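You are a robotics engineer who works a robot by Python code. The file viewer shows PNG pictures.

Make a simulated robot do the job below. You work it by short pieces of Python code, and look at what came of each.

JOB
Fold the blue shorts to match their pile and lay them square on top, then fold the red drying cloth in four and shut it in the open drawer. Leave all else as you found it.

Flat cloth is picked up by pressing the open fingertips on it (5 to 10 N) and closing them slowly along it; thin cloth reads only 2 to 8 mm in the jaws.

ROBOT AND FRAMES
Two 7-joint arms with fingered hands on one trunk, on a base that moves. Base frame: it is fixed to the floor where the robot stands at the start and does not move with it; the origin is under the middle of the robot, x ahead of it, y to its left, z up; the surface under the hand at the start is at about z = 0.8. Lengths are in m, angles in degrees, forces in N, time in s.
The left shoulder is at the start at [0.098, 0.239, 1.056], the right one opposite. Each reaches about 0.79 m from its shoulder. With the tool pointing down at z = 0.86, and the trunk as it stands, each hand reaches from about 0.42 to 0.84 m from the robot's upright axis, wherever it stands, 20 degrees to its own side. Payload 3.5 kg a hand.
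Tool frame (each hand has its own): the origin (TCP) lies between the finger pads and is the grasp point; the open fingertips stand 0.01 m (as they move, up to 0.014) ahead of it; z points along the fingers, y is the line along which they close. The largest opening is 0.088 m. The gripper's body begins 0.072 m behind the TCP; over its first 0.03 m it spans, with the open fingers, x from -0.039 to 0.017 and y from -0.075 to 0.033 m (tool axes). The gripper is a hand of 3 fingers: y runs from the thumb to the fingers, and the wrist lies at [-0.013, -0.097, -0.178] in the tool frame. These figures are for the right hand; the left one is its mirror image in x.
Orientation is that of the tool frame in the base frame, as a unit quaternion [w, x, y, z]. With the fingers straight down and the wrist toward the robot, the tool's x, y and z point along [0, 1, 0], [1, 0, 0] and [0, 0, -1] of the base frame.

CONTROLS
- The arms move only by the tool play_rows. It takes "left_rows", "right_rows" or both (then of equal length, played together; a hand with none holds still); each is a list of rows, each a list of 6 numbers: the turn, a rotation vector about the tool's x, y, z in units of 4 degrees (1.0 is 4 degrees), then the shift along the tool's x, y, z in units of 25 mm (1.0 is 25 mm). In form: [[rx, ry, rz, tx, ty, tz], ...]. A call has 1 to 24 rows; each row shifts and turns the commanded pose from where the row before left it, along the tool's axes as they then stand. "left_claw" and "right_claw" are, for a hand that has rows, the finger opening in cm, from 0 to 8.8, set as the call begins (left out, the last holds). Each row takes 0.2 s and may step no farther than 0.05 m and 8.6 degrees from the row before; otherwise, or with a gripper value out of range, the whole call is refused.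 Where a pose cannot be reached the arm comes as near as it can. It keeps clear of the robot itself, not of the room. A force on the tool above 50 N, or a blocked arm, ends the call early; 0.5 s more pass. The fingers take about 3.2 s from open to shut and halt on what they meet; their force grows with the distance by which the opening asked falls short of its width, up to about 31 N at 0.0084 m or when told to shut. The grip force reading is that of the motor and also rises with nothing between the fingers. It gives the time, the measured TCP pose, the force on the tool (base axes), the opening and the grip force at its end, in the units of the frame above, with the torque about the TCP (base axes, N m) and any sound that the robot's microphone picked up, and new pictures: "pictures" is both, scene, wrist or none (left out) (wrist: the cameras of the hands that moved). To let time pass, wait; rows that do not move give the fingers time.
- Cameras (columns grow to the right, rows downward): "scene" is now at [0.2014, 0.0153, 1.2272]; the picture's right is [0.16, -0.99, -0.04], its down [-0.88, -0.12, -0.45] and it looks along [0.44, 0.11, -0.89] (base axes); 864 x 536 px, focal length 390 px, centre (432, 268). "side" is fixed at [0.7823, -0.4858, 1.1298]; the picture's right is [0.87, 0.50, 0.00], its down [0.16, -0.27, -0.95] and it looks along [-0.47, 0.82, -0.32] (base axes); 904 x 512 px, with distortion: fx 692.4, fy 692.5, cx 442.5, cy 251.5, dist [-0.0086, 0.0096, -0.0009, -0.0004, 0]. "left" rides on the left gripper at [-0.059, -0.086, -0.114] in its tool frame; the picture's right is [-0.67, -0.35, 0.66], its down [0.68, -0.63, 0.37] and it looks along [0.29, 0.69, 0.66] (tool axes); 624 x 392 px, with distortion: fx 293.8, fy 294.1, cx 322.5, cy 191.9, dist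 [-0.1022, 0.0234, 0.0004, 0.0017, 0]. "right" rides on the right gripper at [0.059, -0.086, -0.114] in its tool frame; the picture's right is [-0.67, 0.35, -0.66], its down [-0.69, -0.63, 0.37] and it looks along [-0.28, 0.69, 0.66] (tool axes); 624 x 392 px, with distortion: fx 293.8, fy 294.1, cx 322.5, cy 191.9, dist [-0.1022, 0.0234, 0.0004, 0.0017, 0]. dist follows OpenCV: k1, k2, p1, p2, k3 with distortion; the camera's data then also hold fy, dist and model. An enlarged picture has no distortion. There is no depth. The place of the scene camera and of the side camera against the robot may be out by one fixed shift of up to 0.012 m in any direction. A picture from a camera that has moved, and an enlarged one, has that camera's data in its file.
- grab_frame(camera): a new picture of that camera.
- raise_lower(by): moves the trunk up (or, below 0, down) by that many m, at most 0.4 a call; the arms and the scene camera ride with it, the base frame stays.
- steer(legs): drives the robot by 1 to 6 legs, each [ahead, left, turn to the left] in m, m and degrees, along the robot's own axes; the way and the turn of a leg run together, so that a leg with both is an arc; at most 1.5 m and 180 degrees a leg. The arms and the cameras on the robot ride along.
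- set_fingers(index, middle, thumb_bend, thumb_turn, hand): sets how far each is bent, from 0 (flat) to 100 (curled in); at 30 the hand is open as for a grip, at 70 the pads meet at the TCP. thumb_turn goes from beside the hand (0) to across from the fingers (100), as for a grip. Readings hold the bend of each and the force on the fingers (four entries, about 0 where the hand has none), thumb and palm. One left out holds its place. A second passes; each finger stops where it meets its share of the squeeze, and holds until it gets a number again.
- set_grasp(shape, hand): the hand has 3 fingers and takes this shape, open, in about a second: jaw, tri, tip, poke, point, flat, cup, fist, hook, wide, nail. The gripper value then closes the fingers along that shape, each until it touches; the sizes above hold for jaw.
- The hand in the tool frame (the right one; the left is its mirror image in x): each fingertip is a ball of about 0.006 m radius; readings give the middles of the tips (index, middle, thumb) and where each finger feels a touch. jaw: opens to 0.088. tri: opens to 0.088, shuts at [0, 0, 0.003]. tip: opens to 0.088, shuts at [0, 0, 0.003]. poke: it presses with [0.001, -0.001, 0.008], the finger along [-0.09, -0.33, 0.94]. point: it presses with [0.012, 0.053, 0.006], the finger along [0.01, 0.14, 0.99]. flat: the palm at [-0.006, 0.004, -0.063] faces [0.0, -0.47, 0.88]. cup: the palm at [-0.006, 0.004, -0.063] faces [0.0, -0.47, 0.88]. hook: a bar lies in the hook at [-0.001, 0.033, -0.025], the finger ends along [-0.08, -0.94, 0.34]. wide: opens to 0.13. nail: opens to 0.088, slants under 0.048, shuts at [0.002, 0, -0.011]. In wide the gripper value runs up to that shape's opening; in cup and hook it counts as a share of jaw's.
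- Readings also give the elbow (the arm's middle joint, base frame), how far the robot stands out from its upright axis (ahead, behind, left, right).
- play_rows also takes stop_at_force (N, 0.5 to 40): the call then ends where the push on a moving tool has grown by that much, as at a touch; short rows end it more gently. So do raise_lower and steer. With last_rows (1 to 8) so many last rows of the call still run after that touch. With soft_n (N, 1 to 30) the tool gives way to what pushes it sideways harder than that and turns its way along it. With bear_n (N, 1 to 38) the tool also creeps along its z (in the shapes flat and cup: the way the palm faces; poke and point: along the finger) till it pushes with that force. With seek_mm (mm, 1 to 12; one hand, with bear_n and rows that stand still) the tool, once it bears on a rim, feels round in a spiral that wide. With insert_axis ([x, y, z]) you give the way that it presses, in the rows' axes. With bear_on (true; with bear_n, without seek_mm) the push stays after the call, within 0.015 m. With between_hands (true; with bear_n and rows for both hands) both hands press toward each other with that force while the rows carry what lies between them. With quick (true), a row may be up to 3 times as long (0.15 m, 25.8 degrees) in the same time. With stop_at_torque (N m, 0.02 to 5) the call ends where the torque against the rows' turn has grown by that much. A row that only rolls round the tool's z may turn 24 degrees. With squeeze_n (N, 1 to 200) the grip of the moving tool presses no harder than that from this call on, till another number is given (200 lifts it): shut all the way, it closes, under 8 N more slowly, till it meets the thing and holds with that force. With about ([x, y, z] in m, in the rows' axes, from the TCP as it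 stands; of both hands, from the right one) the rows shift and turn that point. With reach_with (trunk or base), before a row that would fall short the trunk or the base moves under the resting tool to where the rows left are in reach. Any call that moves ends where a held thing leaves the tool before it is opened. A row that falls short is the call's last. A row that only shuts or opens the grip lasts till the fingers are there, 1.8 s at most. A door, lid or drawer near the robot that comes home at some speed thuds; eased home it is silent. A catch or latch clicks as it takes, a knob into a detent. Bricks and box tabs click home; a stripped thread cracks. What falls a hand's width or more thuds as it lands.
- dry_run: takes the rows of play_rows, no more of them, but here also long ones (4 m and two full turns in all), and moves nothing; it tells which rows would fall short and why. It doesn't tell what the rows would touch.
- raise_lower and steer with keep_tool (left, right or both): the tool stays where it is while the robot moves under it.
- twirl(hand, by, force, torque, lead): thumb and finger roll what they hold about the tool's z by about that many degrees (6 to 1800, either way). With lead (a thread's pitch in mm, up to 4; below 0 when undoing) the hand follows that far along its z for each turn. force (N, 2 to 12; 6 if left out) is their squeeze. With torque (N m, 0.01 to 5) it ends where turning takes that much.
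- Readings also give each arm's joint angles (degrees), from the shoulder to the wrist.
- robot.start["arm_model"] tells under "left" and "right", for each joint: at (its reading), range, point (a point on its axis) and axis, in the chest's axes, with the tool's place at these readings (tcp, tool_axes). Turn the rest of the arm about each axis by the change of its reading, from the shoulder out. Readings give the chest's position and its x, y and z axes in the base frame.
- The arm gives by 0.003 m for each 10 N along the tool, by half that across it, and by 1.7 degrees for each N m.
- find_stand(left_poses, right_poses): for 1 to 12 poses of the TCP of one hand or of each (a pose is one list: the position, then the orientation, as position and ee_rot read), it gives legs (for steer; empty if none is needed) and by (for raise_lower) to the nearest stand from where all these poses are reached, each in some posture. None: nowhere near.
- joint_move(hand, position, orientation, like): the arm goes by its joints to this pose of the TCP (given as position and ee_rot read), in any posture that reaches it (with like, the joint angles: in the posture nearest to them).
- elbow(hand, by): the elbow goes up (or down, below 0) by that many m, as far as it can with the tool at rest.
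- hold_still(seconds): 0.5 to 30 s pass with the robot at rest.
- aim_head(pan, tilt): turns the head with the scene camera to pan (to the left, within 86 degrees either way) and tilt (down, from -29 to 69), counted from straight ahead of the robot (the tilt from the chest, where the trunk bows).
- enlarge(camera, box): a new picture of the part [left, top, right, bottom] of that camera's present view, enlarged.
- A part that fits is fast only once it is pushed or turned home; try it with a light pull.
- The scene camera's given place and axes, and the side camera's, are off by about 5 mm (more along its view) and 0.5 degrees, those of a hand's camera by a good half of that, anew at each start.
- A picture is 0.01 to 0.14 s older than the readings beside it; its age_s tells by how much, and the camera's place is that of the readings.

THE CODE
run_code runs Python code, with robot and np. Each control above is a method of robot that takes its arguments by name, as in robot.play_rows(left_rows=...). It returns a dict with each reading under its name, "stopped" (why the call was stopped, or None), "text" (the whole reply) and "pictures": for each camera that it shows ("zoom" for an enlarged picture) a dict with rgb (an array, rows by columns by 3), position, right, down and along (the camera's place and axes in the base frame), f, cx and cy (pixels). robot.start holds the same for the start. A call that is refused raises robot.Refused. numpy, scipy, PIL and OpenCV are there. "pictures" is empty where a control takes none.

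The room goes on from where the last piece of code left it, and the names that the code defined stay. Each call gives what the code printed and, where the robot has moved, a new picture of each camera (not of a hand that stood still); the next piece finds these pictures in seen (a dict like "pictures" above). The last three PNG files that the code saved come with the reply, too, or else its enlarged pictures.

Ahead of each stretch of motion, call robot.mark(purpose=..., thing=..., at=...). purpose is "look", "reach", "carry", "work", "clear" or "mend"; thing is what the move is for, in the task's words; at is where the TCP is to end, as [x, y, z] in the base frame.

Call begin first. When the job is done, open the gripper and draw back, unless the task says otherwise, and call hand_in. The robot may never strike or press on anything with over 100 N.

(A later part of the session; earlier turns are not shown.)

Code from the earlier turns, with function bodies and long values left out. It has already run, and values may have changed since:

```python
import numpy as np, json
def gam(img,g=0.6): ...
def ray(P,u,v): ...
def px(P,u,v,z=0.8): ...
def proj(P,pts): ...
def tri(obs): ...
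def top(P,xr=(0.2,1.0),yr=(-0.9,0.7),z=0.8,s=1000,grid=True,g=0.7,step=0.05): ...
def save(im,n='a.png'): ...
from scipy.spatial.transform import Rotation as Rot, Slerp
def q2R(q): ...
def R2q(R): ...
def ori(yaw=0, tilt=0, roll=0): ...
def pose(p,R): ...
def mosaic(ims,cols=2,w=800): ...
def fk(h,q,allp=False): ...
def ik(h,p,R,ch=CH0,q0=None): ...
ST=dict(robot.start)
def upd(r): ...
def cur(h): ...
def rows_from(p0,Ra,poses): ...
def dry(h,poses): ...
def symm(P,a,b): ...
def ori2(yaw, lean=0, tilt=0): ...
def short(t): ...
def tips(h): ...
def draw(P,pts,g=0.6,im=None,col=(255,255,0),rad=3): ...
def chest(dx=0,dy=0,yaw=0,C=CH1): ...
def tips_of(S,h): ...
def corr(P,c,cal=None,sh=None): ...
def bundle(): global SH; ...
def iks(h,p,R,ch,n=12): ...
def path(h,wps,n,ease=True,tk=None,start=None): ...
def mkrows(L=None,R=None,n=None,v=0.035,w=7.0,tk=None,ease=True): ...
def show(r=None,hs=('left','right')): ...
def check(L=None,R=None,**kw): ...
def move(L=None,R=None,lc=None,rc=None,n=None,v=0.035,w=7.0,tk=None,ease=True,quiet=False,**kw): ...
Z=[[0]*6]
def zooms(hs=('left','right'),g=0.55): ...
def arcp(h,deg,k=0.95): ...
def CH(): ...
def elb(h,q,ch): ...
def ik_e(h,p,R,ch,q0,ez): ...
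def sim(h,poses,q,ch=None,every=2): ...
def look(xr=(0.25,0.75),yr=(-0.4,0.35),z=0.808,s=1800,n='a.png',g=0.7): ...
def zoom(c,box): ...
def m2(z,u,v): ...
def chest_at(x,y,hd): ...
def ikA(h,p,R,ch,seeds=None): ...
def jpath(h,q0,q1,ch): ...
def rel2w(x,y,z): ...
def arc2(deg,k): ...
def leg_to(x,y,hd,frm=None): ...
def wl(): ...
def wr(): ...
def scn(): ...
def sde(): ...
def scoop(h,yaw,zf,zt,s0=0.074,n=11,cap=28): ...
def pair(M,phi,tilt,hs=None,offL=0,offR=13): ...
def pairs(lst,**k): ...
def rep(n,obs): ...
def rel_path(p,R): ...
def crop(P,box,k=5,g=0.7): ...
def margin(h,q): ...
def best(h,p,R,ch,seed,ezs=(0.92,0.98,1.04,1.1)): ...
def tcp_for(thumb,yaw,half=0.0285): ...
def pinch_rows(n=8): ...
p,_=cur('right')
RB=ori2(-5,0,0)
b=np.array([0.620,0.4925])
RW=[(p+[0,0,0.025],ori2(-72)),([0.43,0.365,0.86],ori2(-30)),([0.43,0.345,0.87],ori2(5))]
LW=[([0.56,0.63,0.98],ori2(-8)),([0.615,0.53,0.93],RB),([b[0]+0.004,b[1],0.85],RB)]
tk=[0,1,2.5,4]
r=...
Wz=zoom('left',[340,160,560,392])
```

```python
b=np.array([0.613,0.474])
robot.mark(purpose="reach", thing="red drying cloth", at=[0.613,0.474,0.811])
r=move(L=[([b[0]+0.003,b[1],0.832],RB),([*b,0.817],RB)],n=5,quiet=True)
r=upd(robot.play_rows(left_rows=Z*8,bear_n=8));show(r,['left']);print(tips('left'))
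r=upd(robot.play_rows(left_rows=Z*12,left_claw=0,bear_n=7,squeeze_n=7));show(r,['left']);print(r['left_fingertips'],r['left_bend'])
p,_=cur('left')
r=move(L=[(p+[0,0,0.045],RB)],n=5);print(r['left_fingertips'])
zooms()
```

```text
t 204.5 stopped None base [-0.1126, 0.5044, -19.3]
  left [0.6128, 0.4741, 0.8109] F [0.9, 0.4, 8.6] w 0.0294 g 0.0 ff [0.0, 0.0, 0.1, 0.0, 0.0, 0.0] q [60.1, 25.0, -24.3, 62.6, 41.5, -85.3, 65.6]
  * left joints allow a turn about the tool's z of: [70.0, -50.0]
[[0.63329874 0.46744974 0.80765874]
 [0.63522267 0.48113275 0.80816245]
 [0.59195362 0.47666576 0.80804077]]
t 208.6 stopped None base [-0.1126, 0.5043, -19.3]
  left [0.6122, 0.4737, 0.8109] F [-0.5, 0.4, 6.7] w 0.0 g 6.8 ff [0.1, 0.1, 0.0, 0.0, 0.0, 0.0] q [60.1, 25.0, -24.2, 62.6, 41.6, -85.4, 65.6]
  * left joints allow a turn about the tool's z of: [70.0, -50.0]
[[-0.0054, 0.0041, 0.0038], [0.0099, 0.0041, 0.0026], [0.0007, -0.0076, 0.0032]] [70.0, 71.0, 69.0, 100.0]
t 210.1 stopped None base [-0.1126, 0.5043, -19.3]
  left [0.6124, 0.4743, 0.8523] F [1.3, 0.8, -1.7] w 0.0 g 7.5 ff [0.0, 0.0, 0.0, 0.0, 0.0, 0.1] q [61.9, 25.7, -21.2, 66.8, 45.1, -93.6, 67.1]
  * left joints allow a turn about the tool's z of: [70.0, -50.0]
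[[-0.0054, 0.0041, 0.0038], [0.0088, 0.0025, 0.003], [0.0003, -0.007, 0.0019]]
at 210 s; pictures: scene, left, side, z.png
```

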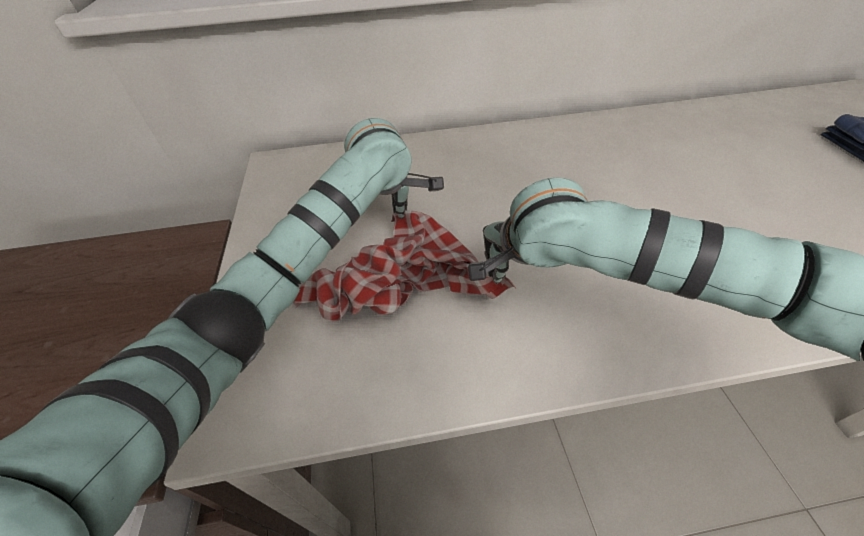

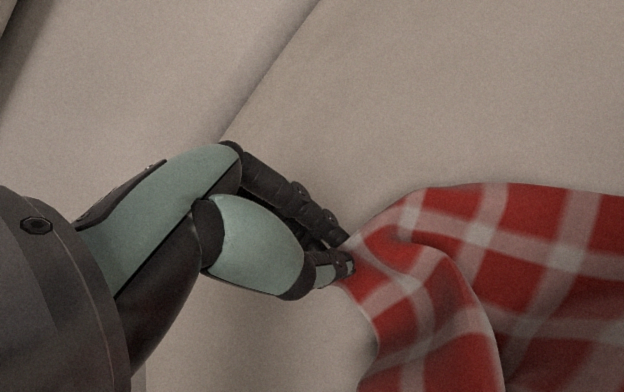

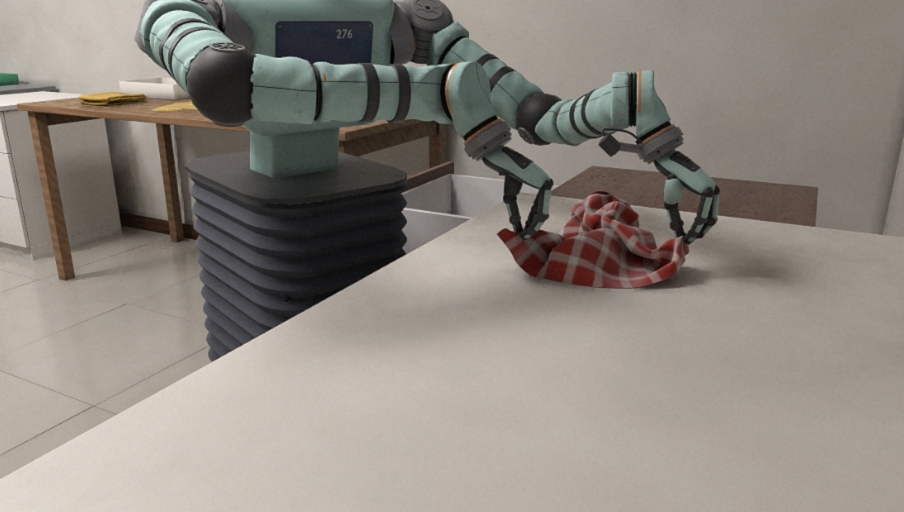

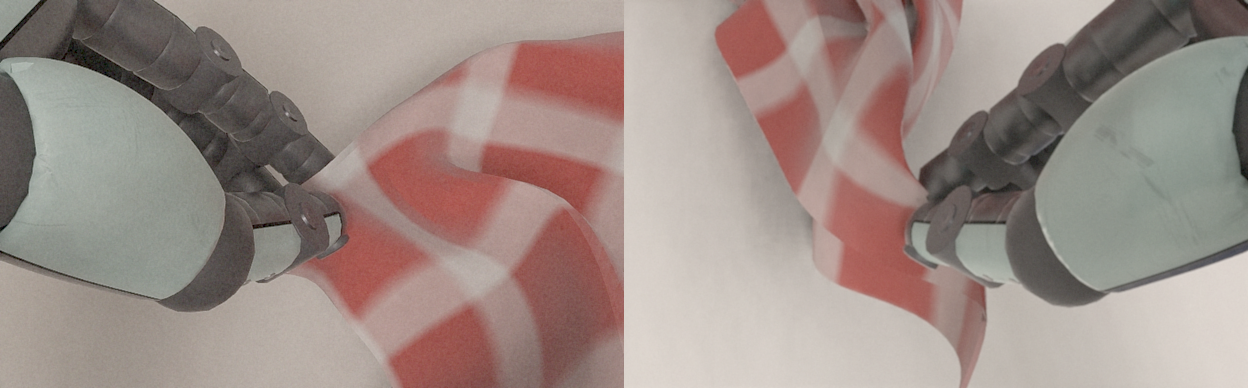

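```python
def pair2(M,phi,hs,tl,tr,offL,offR):
    d=np.array([np.cos(np.radians(phi)),np.sin(np.radians(phi)),0])*hs;M=np.array(M,float)
    return (M+d,ori2(phi-90+offL,0,tl)),(M-d,ori2(phi-90+offR,0,tr))
def pairs2(lst):
    o=[pair2(*a) for a in lst];return [x[0] for x in o],[x[1] for x in o]
Mend=rel2w(0.60,0,1.17);print(Mend)
LW,RW=pairs2([([0.505,0.41,0.95],45,0.118,8,3,35,55),([0.48,0.37,1.07],60,0.124,20,10,10,55),(Mend,70.7,0.128,30,15,-5,55)])
if check(L=LW,R=RW,v=0.028):
    robot.mark(purpose="work", thing="red drying cloth", at=[float(a) for a in RW[-1][0]+[0,0,0.25]])
    r=move(L=LW,R=RW,v=0.028)
    if not r['stopped']:
        r=upd(robot.raise_lower(by=0.24));show(r);print(r['chest position'],r['trunk travel left (down, up)'],r['left_fingertips'],r['right_fingertips'])
```

```text
[0.45368057 0.30599136 1.17      ]
16 rows: every row is in reach
t 214.5 stopped None base [-0.1126, 0.5043, -19.3]
  left [0.495, 0.4271, 1.1695] F [0.2, -0.8, -0.2] w 0.0 g 6.7 ff [0.0, 0.1, 0.1, 0.1, 0.1, 0.1] q [75.0, 29.5, -12.2, 110.3, 63.4, -125.9, 77.3]
  right [0.4118, 0.1855, 1.1697] F [-0.6, -0.1, -0.8] w 0.0 g 7.2 ff [0.1, 0.1, 0.0, 0.1, 0.1, 0.0] q [93.6, 59.3, -42.8, 81.9, 123.9, -81.8, 14.4]
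  * left joints allow a turn about the tool's z of: [150.0, -80.0]
  * right joints allow a turn about the tool's z of: [140.0, -60.0]
t 218.0 stopped None base [-0.1126, 0.5043, -19.3]
  left [0.4962, 0.4268, 1.4086] F [-0.8, 0.6, 0.4] w 0.0 g 6.5 ff [0.0, 0.0, 0.1, 0.0, 0.1, 0.0] q [65.6, 22.0, -11.1, 97.9, 50.0, -110.5, 62.2]
  right [0.4124, 0.1846, 1.4088] F [-0.7, -0.3, 0.2] w 0.0 g 6.9 ff [0.0, 0.1, 0.1, 0.0, 0.0, 0.0] q [83.5, 44.7, -35.8, 64.3, 118.6, -87.8, 6.1]
[-0.1382, 0.5124, 1.3615] [-0.436, 0.018] [[-0.0054, 0.0041, 0.0038], [0.0088, 0.0025, 0.003], [0.0003, -0.007, 0.0019]] [[0.0038, 0.0008, 0.0033], [-0.0091, -0.0003, 0.0043], [0.0006, -0.0102, 0.0038]]
at 218 s; pictures: scene, right, left, side
```

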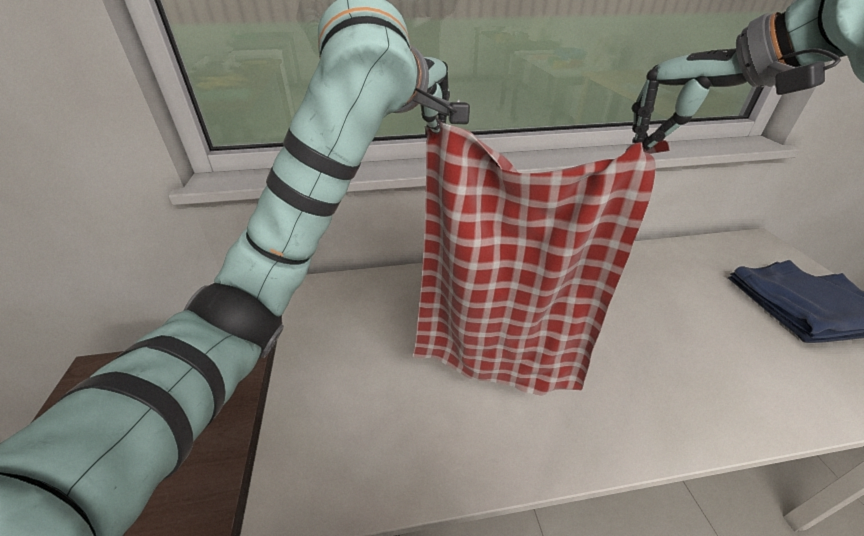

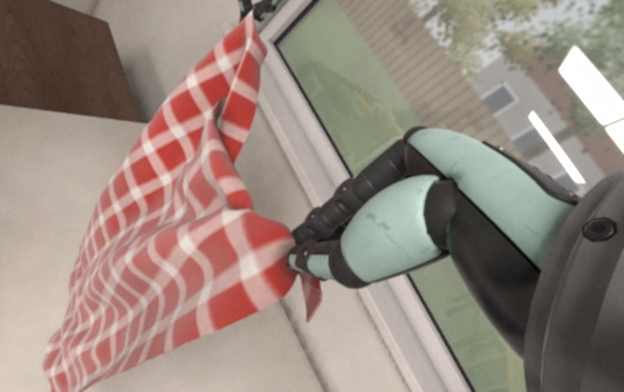

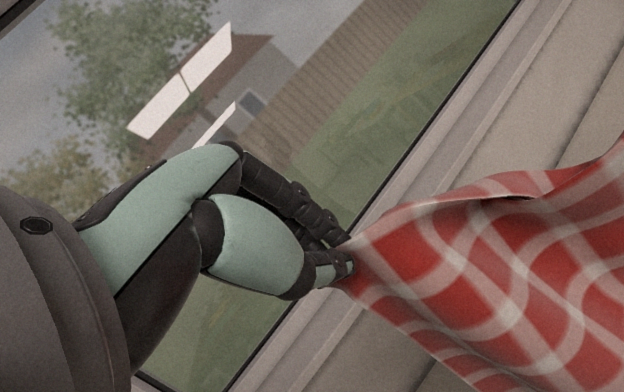

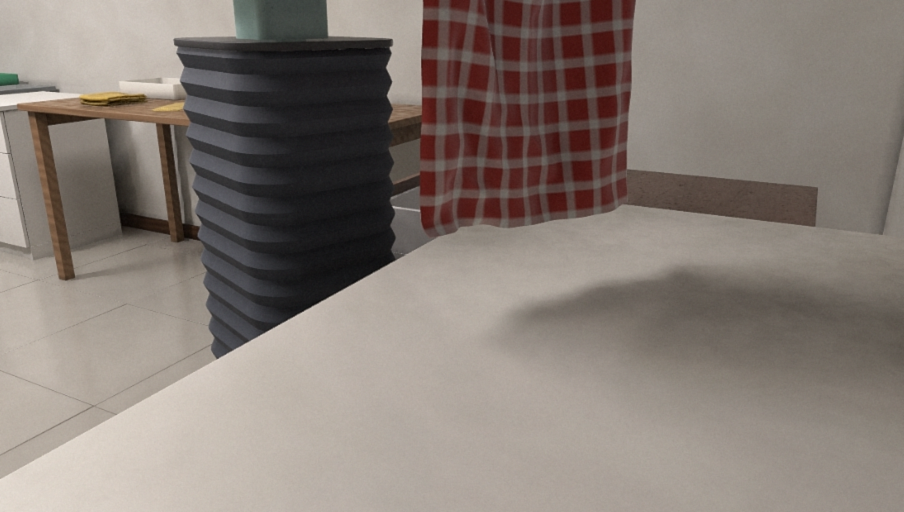

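```python
sC=scn();sS=sde();sR=wr()
Zt=zoom('scene',[390,100,700,410]);save(gam(Zt['rgb'],0.8),'a.png')
bl=tri([(sC,414,354),(sS,627,203)]);br=tri([(sC,583,389),(sS,422,232)]);print(bl,br,np.linalg.norm(bl[0]-br[0]))
pl,_=cur('left');pr,_=cur('right');M=(pl+pr)/2;d=(pl-pr)/np.linalg.norm(pl-pr);nn=np.cross(d,[0,0,1])
def onplane(P,u,v,off=0):
    rr=ray(P,u,v);o=np.array(P['position']);t=((M+nn*off-o)@nn)/(rr@nn);p=o+t*rr;return np.array([(p-M)@d,p[2]-M[2]])
top_=[(441,125),(470,135),(500,155),(513,170),(545,172),(580,166),(615,157),(640,143)]
pts=np.array([onplane(sC,*a) for a in top_]);print(pts.round(3),np.linalg.norm(np.diff(pts,axis=0),axis=1).sum())
print((bl[0]-M)@d,(bl[0]-M)@nn,(br[0]-M)@d,(br[0]-M)@nn)
```

```text
(array([0.53080094, 0.46878401, 0.89146163]), [np.float64(0.0031615480597887743), np.float64(0.0031615480597890285)]) (array([0.38889583, 0.14485438, 0.91131914]), [np.float64(0.0005059619686593134), np.float64(0.0005059619686592401)]) 0.354205849358566
[[ 0.123 -0.002]
 [ 0.083 -0.012]
 [ 0.041 -0.036]
 [ 0.021 -0.056]
 [-0.022 -0.055]
 [-0.065 -0.043]
 [-0.105 -0.027]
 [-0.129 -0.007]] 0.27970686042739723
0.17953727913131148 0.018971217029699554 -0.17300176238881115 -0.009216320101392287
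at 220 s; pictures: a.png
```

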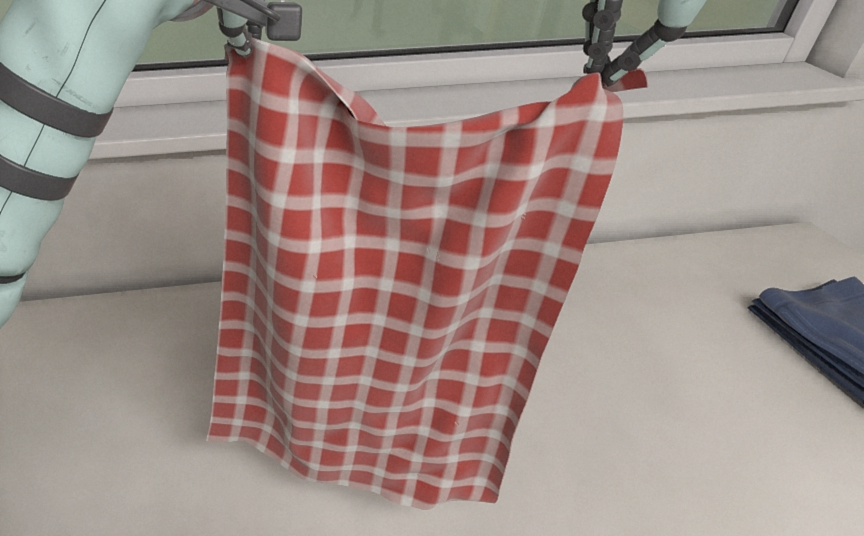

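```python
hd=ST['robot x, y, heading'][2]
LW,RW=pairs2([(rel2w(0.53,0,1.41),hd+90,0.151,28,15,-3,50)])
robot.mark(purpose="work", thing="red drying cloth", at=[0.2,-0.1,1.41])
if check(L=LW,R=RW,v=0.02): r=move(L=LW,R=RW,v=0.02)
r=upd(robot.steer(legs=[leg_to(-0.33,0.04,2)]));show(r)
r=upd(robot.aim_head(pan=0,tilt=42))
```

```text
5 rows: every row is in reach
t 221.3 stopped None base [-0.1126, 0.5043, -19.3]
  left [0.4361, 0.4716, 1.4118] F [0.4, -1.5, -0.7] w 0.0 g 7.2 ff [0.1, 0.1, 0.1, 0.0, 0.0, 0.0] q [62.0, 18.8, -4.2, 113.4, 63.4, -137.0, 74.3]
  right [0.3359, 0.187, 1.4114] F [1.1, -2.0, 0.2] w 0.0 g 7.7 ff [0.1, 0.1, 0.1, 0.1, 0.0, 0.0] q [76.4, 58.5, -34.6, 90.1, 118.0, -84.7, 22.9]
  * left joints allow a turn about the tool's z of: [140.0, -80.0]
  * right joints allow a turn about the tool's z of: [140.0, -60.0]
t 224.9 stopped None base [-0.3279, 0.0471, 2.4]
  left [0.1965, 0.2175, 1.412] F [-0.4, 1.2, -0.5] w 0.0 g 7.1 ff [0.0, 0.0, 0.0, 0.1, 0.0, 0.1] q [62.1, 18.7, -4.2, 113.3, 63.5, -137.2, 74.3]
  right [0.2086, -0.0837, 1.4114] F [1.1, 0.3, -0.4] w 0.0 g 6.5 ff [0.1, 0.0, 0.0, 0.0, 0.0, 0.1] q [76.7, 58.4, -34.8, 89.8, 118.2, -85.0, 23.0]
at 226 s; pictures: scene, right, left, side
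```

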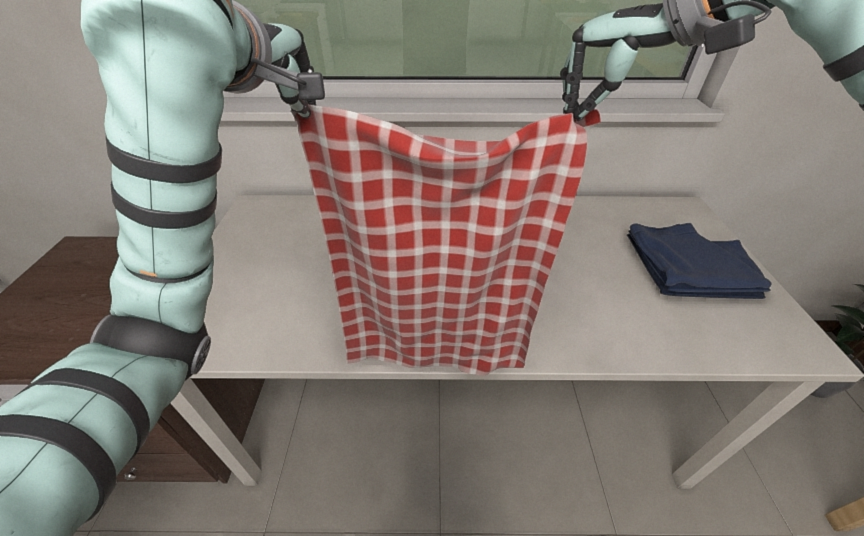

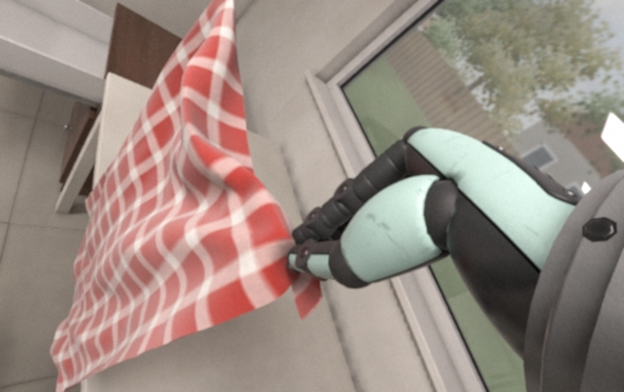

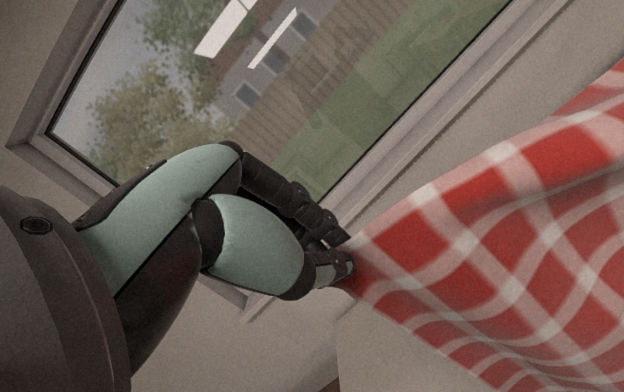

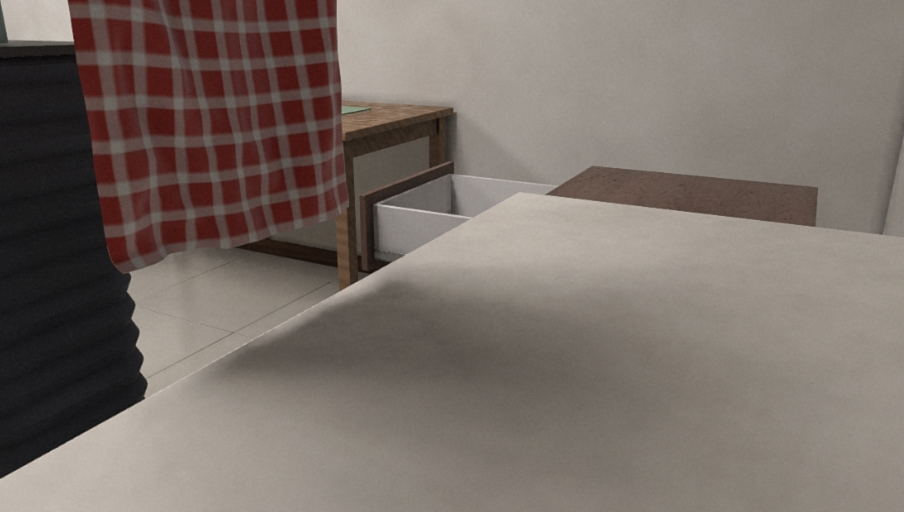

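```python
robot.mark(purpose="work", thing="red drying cloth", at=[0.52,-0.08,1.15])
r=upd(robot.raise_lower(by=-0.27));show(r);print(r['chest position'])
if not r['stopped'] and r['left_position'][2]<1.18:
    r=upd(robot.steer(legs=[leg_to(-0.015,0.055,2)]));show(r);print(r['left_fingertips'],r['right_fingertips'])
```

```text
t 230.2 stopped None base [-0.3279, 0.0472, 2.4]
  left [0.1945, 0.2189, 1.1438] F [0.5, -1.2, 0.6] w 0.0 g 7.4 ff [0.0, 0.1, 0.1, 0.0, 0.0, 0.0] q [83.4, -15.8, 23.2, 126.5, 39.7, -158.3, 47.5]
  right [0.2067, -0.0822, 1.1435] F [1.3, -1.2, 0.6] w 0.0 g 7.3 ff [0.0, 0.0, 0.0, 0.0, 0.1, 0.0] q [88.4, 72.6, -33.7, 105.4, 122.7, -82.8, 32.3]
[-0.2885, 0.0467, 1.0843]
t 233.1 stopped None base [-0.0156, 0.0554, 1.4]
  left [0.5106, 0.2213, 1.1419] F [-0.1, -0.5, 0.4] w 0.0 g 7.3 ff [0.0, 0.1, 0.1, 0.0, 0.0, 0.0] q [83.1, -15.7, 22.9, 126.5, 39.7, -158.2, 47.6]
  right [0.5197, -0.08, 1.1415] F [0.3, -0.1, -0.5] w 0.0 g 6.7 ff [0.1, 0.0, 0.1, 0.0, 0.1, 0.1] q [88.2, 72.6, -33.7, 105.3, 122.6, -82.6, 32.2]
[[-0.0054, 0.0041, 0.0038], [0.0088, 0.0025, 0.003], [0.0003, -0.007, 0.0019]] [[0.0038, 0.0008, 0.0033], [-0.0091, -0.0003, 0.0043], [0.0006, -0.0102, 0.0038]]
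at 233 s; pictures: scene, right, left, side
```

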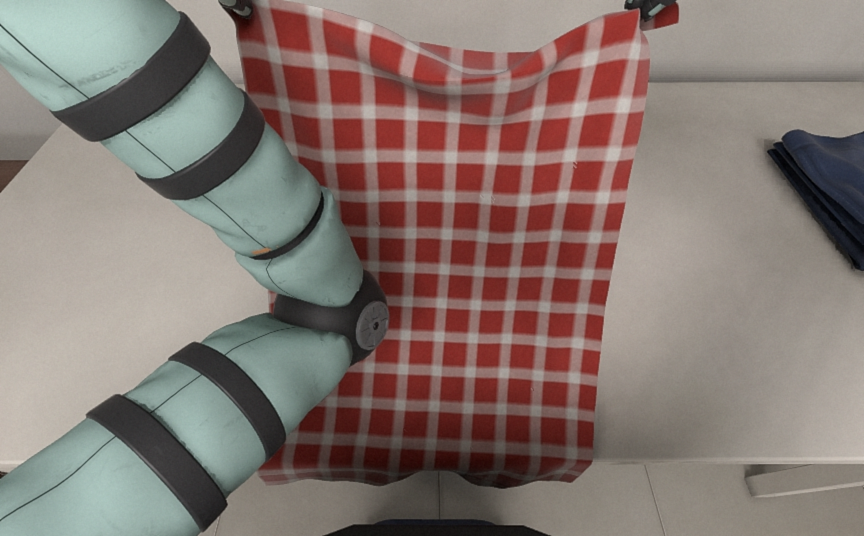

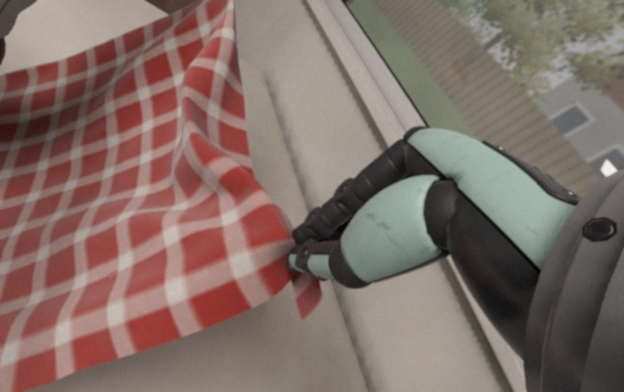

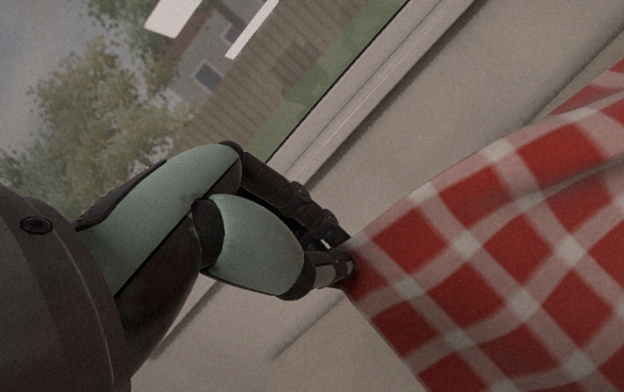

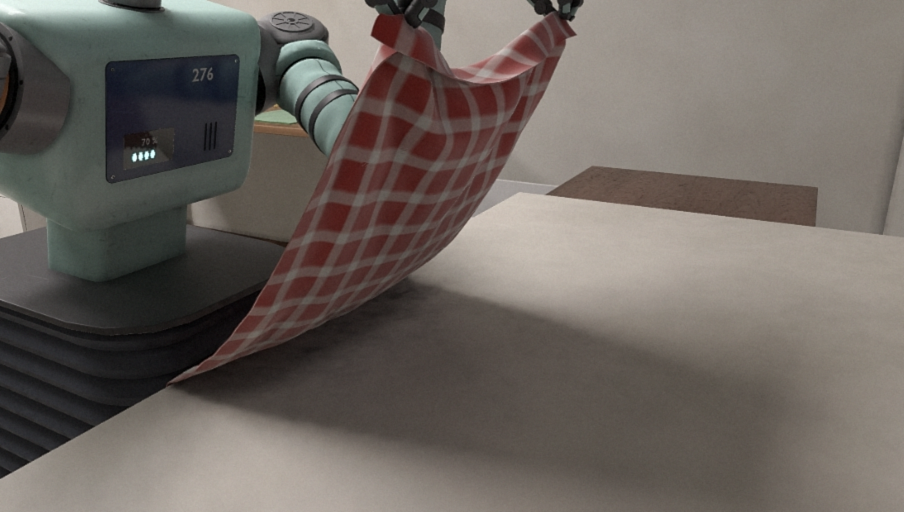

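```python
print(ST['left_elbow'],ST['right_elbow'],ST['chest position'])
def swivel(h,q,ch,p,R,step,n):
    q=np.array(q,float);out=[]
    pc=ch[1].T@(np.array(p)-ch[0]);Rc=ch[1].T@R.as_matrix()
    def e(q):
        a,b=fk(h,q);return np.r_[(a-pc)*1000,Rot.from_matrix(b@Rc.T).as_rotvec()*200]
    prev=None
    for i in range(n):
        J=np.array([(e(q+np.eye(7)[j]*0.1)-e(q))/0.1 for j in range(7)]).T
        nv=np.linalg.svd(J)[2][-1]
        if prev is None: nv*=np.sign(nv[1])*np.sign(step)
        else: nv*=np.sign(nv@prev)
        prev=nv;q=q+nv*abs(step)
        for _ in range(2): q=q-np.linalg.pinv(J)@e(q)
        out.append(q.copy())
    return out
for q in swivel('left',ST['left_joint angles'],CH(),*cur('left'),12,14): print(q.round(0),elb('left',q,CH()).round(3))
lst=[([0.60,0.070,1.06],91.7,0.152,22,10,-3,50),([0.70,0.073,0.93],91.7,0.153,18,8,-3,48),([0.757,0.075,0.83],91.7,0.154,15,8,-3,46)]
LW,RW=pairs2(lst);check(L=LW,R=RW)
```

```text
[0.323, 0.155, 0.983] [0.298, -0.393, 1.136] [0.0254, 0.0543, 1.0842]
[  81.  -12.   20.  126.   47. -162.   55.] [0.329 0.17  0.976]
[  80.  -10.   18.  126.   54. -167.   63.] [0.334 0.182 0.973]
[  80.   -8.   17.  126.   62. -172.   70.] [0.337 0.192 0.971]
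[  79.   -7.   16.  126.   69. -178.   77.] [0.338 0.198 0.97 ]
[  79.   -7.   16.  126.   76. -186.   84.] [0.338 0.195 0.971]
[  80.  -11.   19.  126.   81. -195.   89.] [0.332 0.179 0.974]
[  83.  -16.   23.  126.   84. -204.   92.] [0.323 0.154 0.981]
[  86.  -21.   28.  126.   86. -212.   93.] [0.312 0.128 0.991]
[  90.  -26.   35.  126.   87. -220.   93.] [0.299 0.104 1.004]
[  94.  -31.   41.  127.   89. -227.   94.] [0.286 0.083 1.02 ]
[ 100.  -35.   49.  127.   90. -234.   94.] [0.273 0.066 1.036]
[ 106.  -38.   57.  127.   91. -240.   94.] [0.26  0.052 1.052]
[ 112.  -40.   65.  127.   92. -245.   94.] [0.249 0.04  1.069]
[ 119.  -42.   73.  128.   93. -250.   93.] [0.238 0.032 1.085]
15 rows: right hand would fall short: row 14, 15 (row 14: the arm is stretched; short by 0.011 m and 0.0 degrees; the last pose is in reach with the trunk moved by -0.1 m; with reach_with the robot looks for a place from which the rows are in reach)
at 235 s; pictures: scene, side
```

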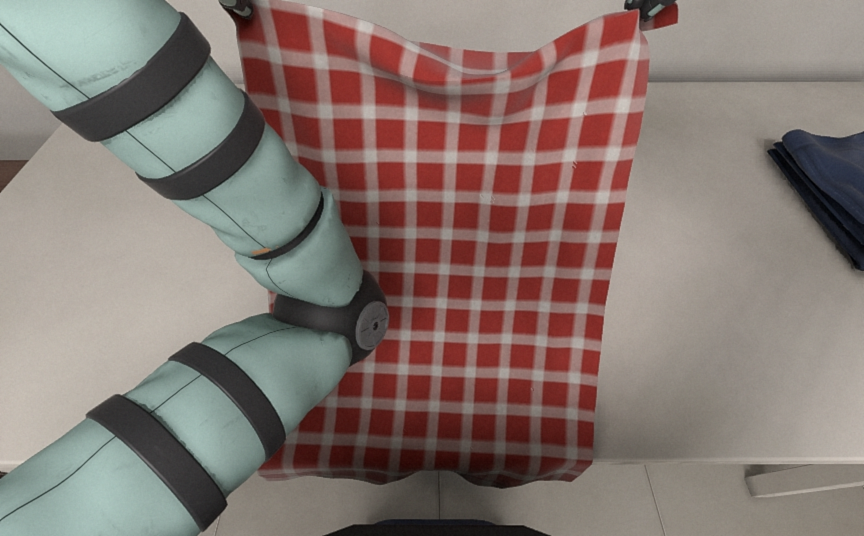

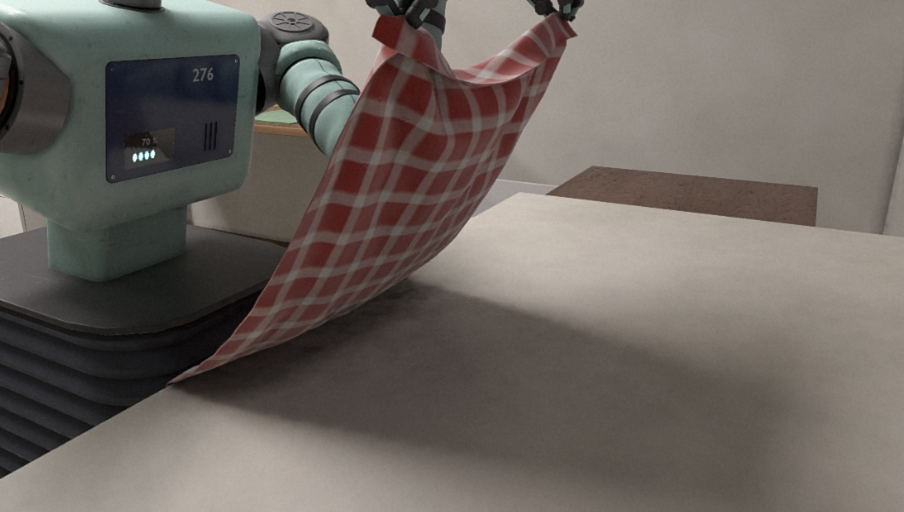

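```python
lst=[([0.61,0.070,1.06],91.7,0.152,22,10,-3,50),([0.705,0.073,0.935],91.7,0.153,18,8,-3,48),([0.765,0.075,0.828],91.7,0.154,16,8,-3,46)]
LW,RW=pairs2(lst)
RW[0]=(RW[0][0],ori2(48,-6,12));RW[1]=(RW[1][0],ori2(45,-14,14));RW[2]=(RW[2][0],ori2(42,-20,16))
check(L=LW,R=RW,v=0.022)
sim('left',path('left',LW,15),np.array(ST['left_joint angles']),every=2)
```

```text
24 rows: every row is in reach
0 [  80.  -13.   21.  124.   40. -153.   47.] 0.0 0.0 [0.33 0.17 0.97]
2 [  74.   -7.   17.  117.   39. -142.   47.] 0.0 0.0 [0.33 0.2  0.95]
4 [  70.   -1.   13.  109.   37. -128.   44.] 0.0 0.0 [0.33 0.24 0.93]
6 [  66.    4.    9.   99.   33. -113.   41.] 0.0 0.0 [0.32 0.27 0.92]
8 [ 64.   7.   5.  87.  29. -97.  38.] 0.0 0.0 [0.32 0.29 0.91]
10 [ 64.  10.   2.  74.  26. -83.  34.] 0.0 0.0 [0.32 0.3  0.91]
12 [ 66.  11.  -0.  61.  23. -70.  31.] 0.0 0.0 [0.33 0.3  0.92]
14 [ 69.  11.  -2.  49.  21. -59.  29.] 0.0 0.0 [0.34 0.29 0.94]
at 235 s; pictures: scene, side
```

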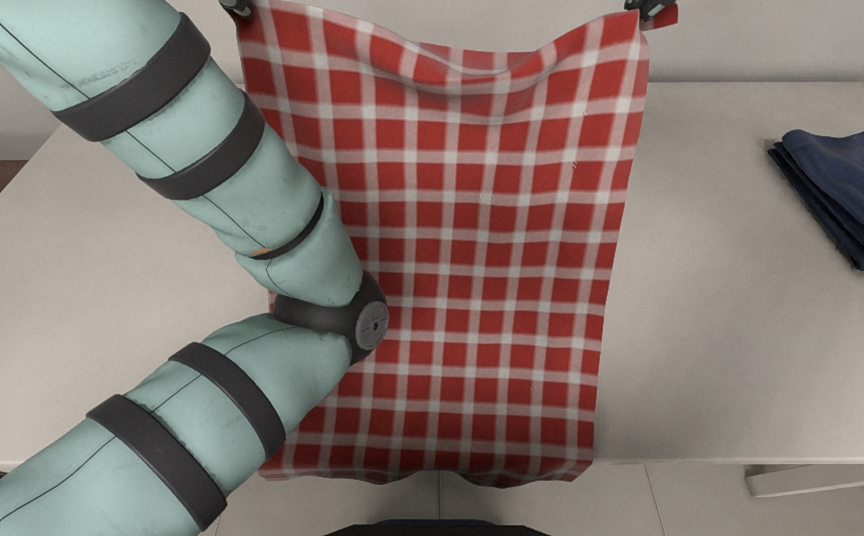

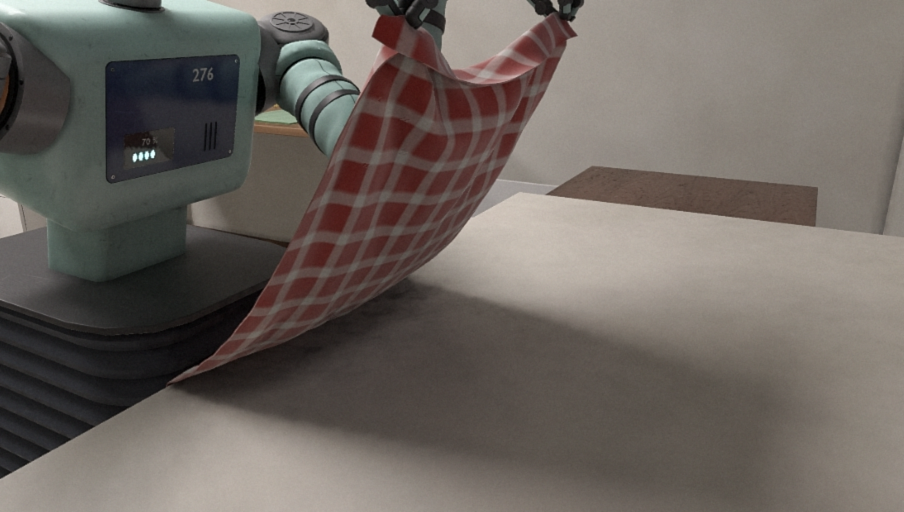

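```python
lst=[([0.61,0.070,1.06],91.7,0.156,22,10,-3,50),([0.705,0.073,0.935],91.7,0.159,18,8,-3,48),([0.765,0.075,0.828],91.7,0.160,16,8,-3,46)]
LW,RW=pairs2(lst)
RW[0]=(RW[0][0],ori2(48,-6,12));RW[1]=(RW[1][0],ori2(45,-14,14));RW[2]=(RW[2][0],ori2(42,-20,16))
if check(L=LW,R=RW,v=0.025):
    robot.mark(purpose="work", thing="red drying cloth", at=[float(a) for a in RW[-1][0]])
    r=move(L=LW,R=RW,v=0.025);print(r['left_elbow'])
    look(xr=(0.2,0.88),yr=(-0.2,0.35),z=0.802,s=1400)
```

```text
21 rows: every row is in reach
t 240.1 stopped None base [-0.0156, 0.0554, 1.4]
  left [0.7605, 0.2358, 0.8275] F [-0.8, -0.3, 0.4] w 0.0 g 6.8 ff [0.0, 0.0, 0.1, 0.0, 0.1, 0.0] q [68.3, 17.4, -13.7, 52.0, 28.0, -59.7, 36.2]
  right [0.7707, -0.0835, 0.8274] F [0.5, 0.5, 0.9] w 0.0 g 6.7 ff [0.0, 0.0, 0.0, 0.1, 0.1, 0.1] q [74.0, 33.1, -43.1, 48.9, 73.9, -40.5, -18.2]
  * left joints allow a turn about the tool's z of: [40.0, -50.0]
  * right joints allow a turn about the tool's z of: [0.0, -20.0]
[0.337, 0.322, 0.94]
at 240 s; pictures: scene, right, left, side, a.png
```

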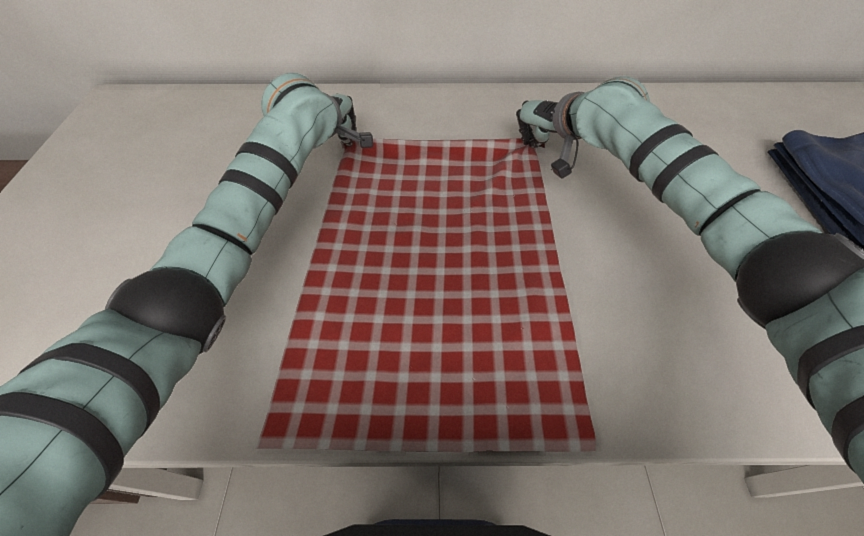

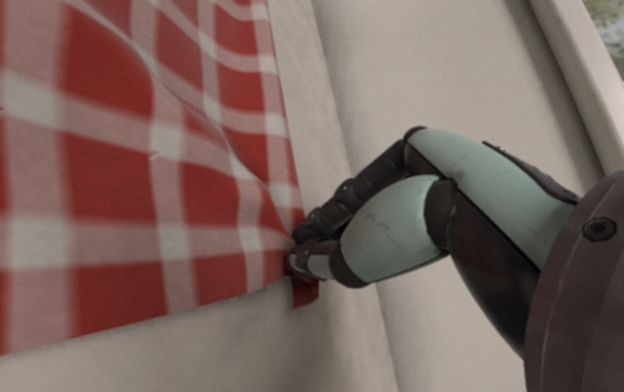

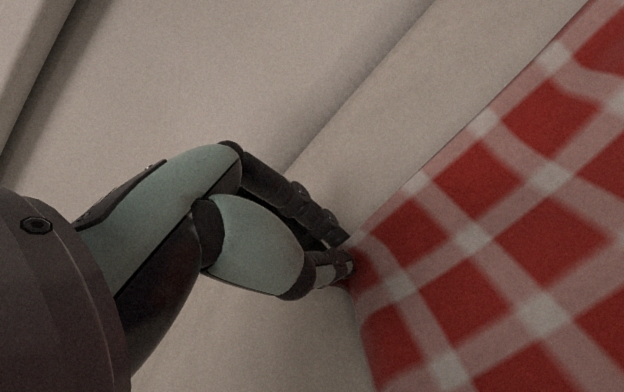

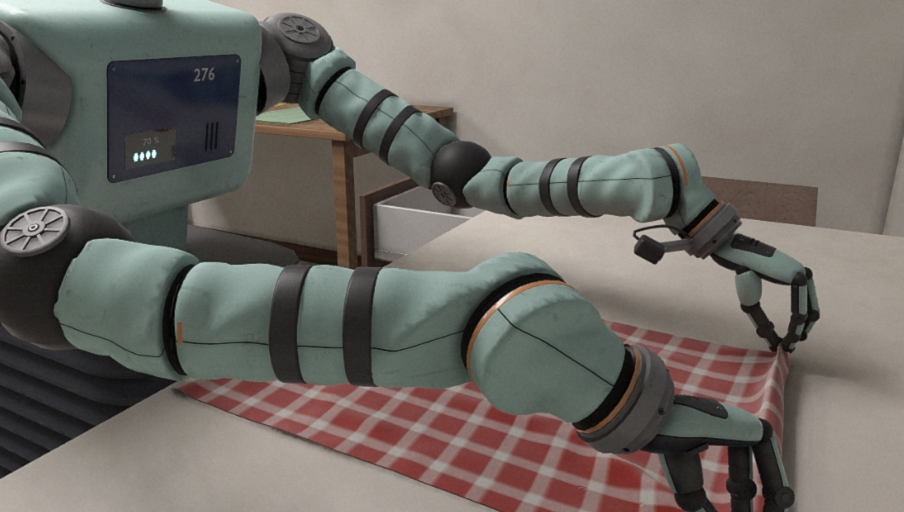

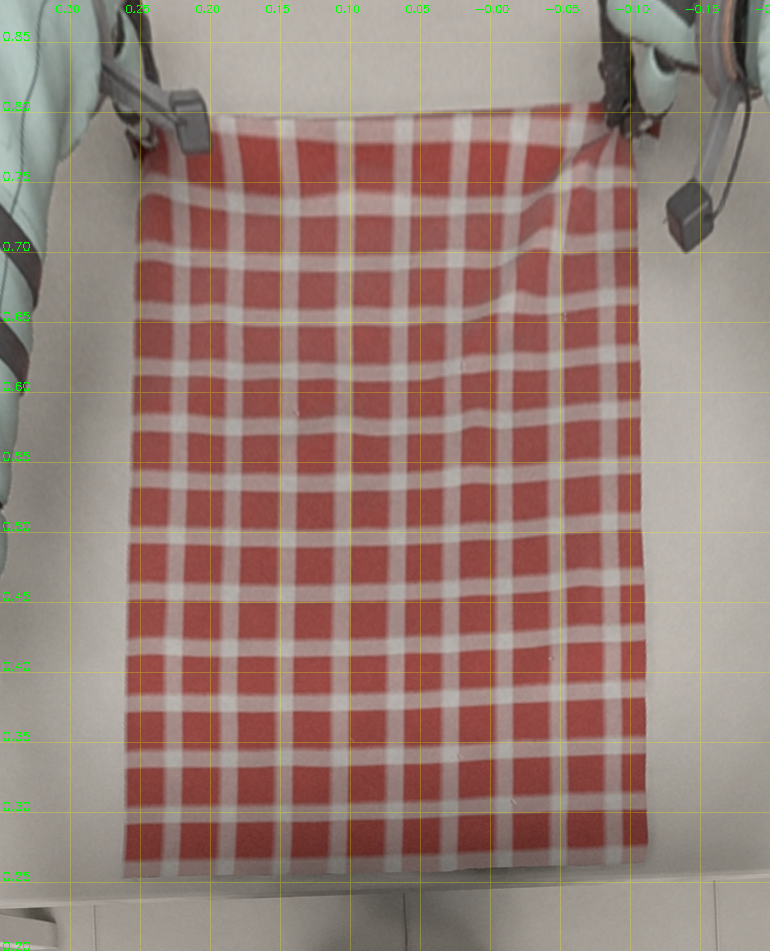

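```python
pl,Rl=cur('left');pr,Rr=cur('right')
robot.mark(purpose="clear", thing="red drying cloth", at=[0.72,-0.1,0.9])
r=move(L=[(pl+[-0.006,0,-0.009],Rl)],R=[(pr+[-0.006,0,-0.007],Rr)],n=3,quiet=True)
pl,Rl=cur('left');pr,Rr=cur('right')
LW=[(pl+[0.002,0,0.006],Rl),(pl+[0,0.003,0.035],Rl),([0.66,0.27,0.90],ori2(1.7,0,5))]
RW=[(pr+[0.002,0,0.006],Rr),(pr+[0,-0.003,0.035],Rr),([0.67,-0.12,0.90],ori2(15,-5,5))]
tk=[0,8,11,19]
if check(L=LW,R=RW,tk=tk,n=19):
    r=move(L=LW,R=RW,tk=tk,n=19,ease=False,lc=4.0,rc=4.0,squeeze_n=12)
    look(xr=(0.2,0.88),yr=(-0.2,0.35),z=0.802,s=1400)
```

```text
19 rows: every row is in reach
t 246.7 stopped None base [-0.0156, 0.0554, 1.4]
  left [0.6602, 0.2709, 0.9005] F [0.8, 0.2, 0.3] w 0.04 g 0.0 ff [0.0, 0.0, 0.1, 0.0, 0.0, 0.0] q [60.9, 19.3, -2.4, 84.9, 47.2, -108.6, 50.9]
  right [0.6688, -0.1198, 0.899] F [1.9, -0.1, 0.7] w 0.0392 g 0.1 ff [0.0, 0.0, 0.0, 0.0, 0.0, 0.0] q [71.4, 50.0, -42.3, 86.7, 71.0, -82.0, 54.0]
  * left joints allow a turn about the tool's z of: [90.0, -100.0]
  * right joints allow a turn about the tool's z of: [110.0, -80.0]
at 247 s; pictures: scene, right, left, side, a.png
```

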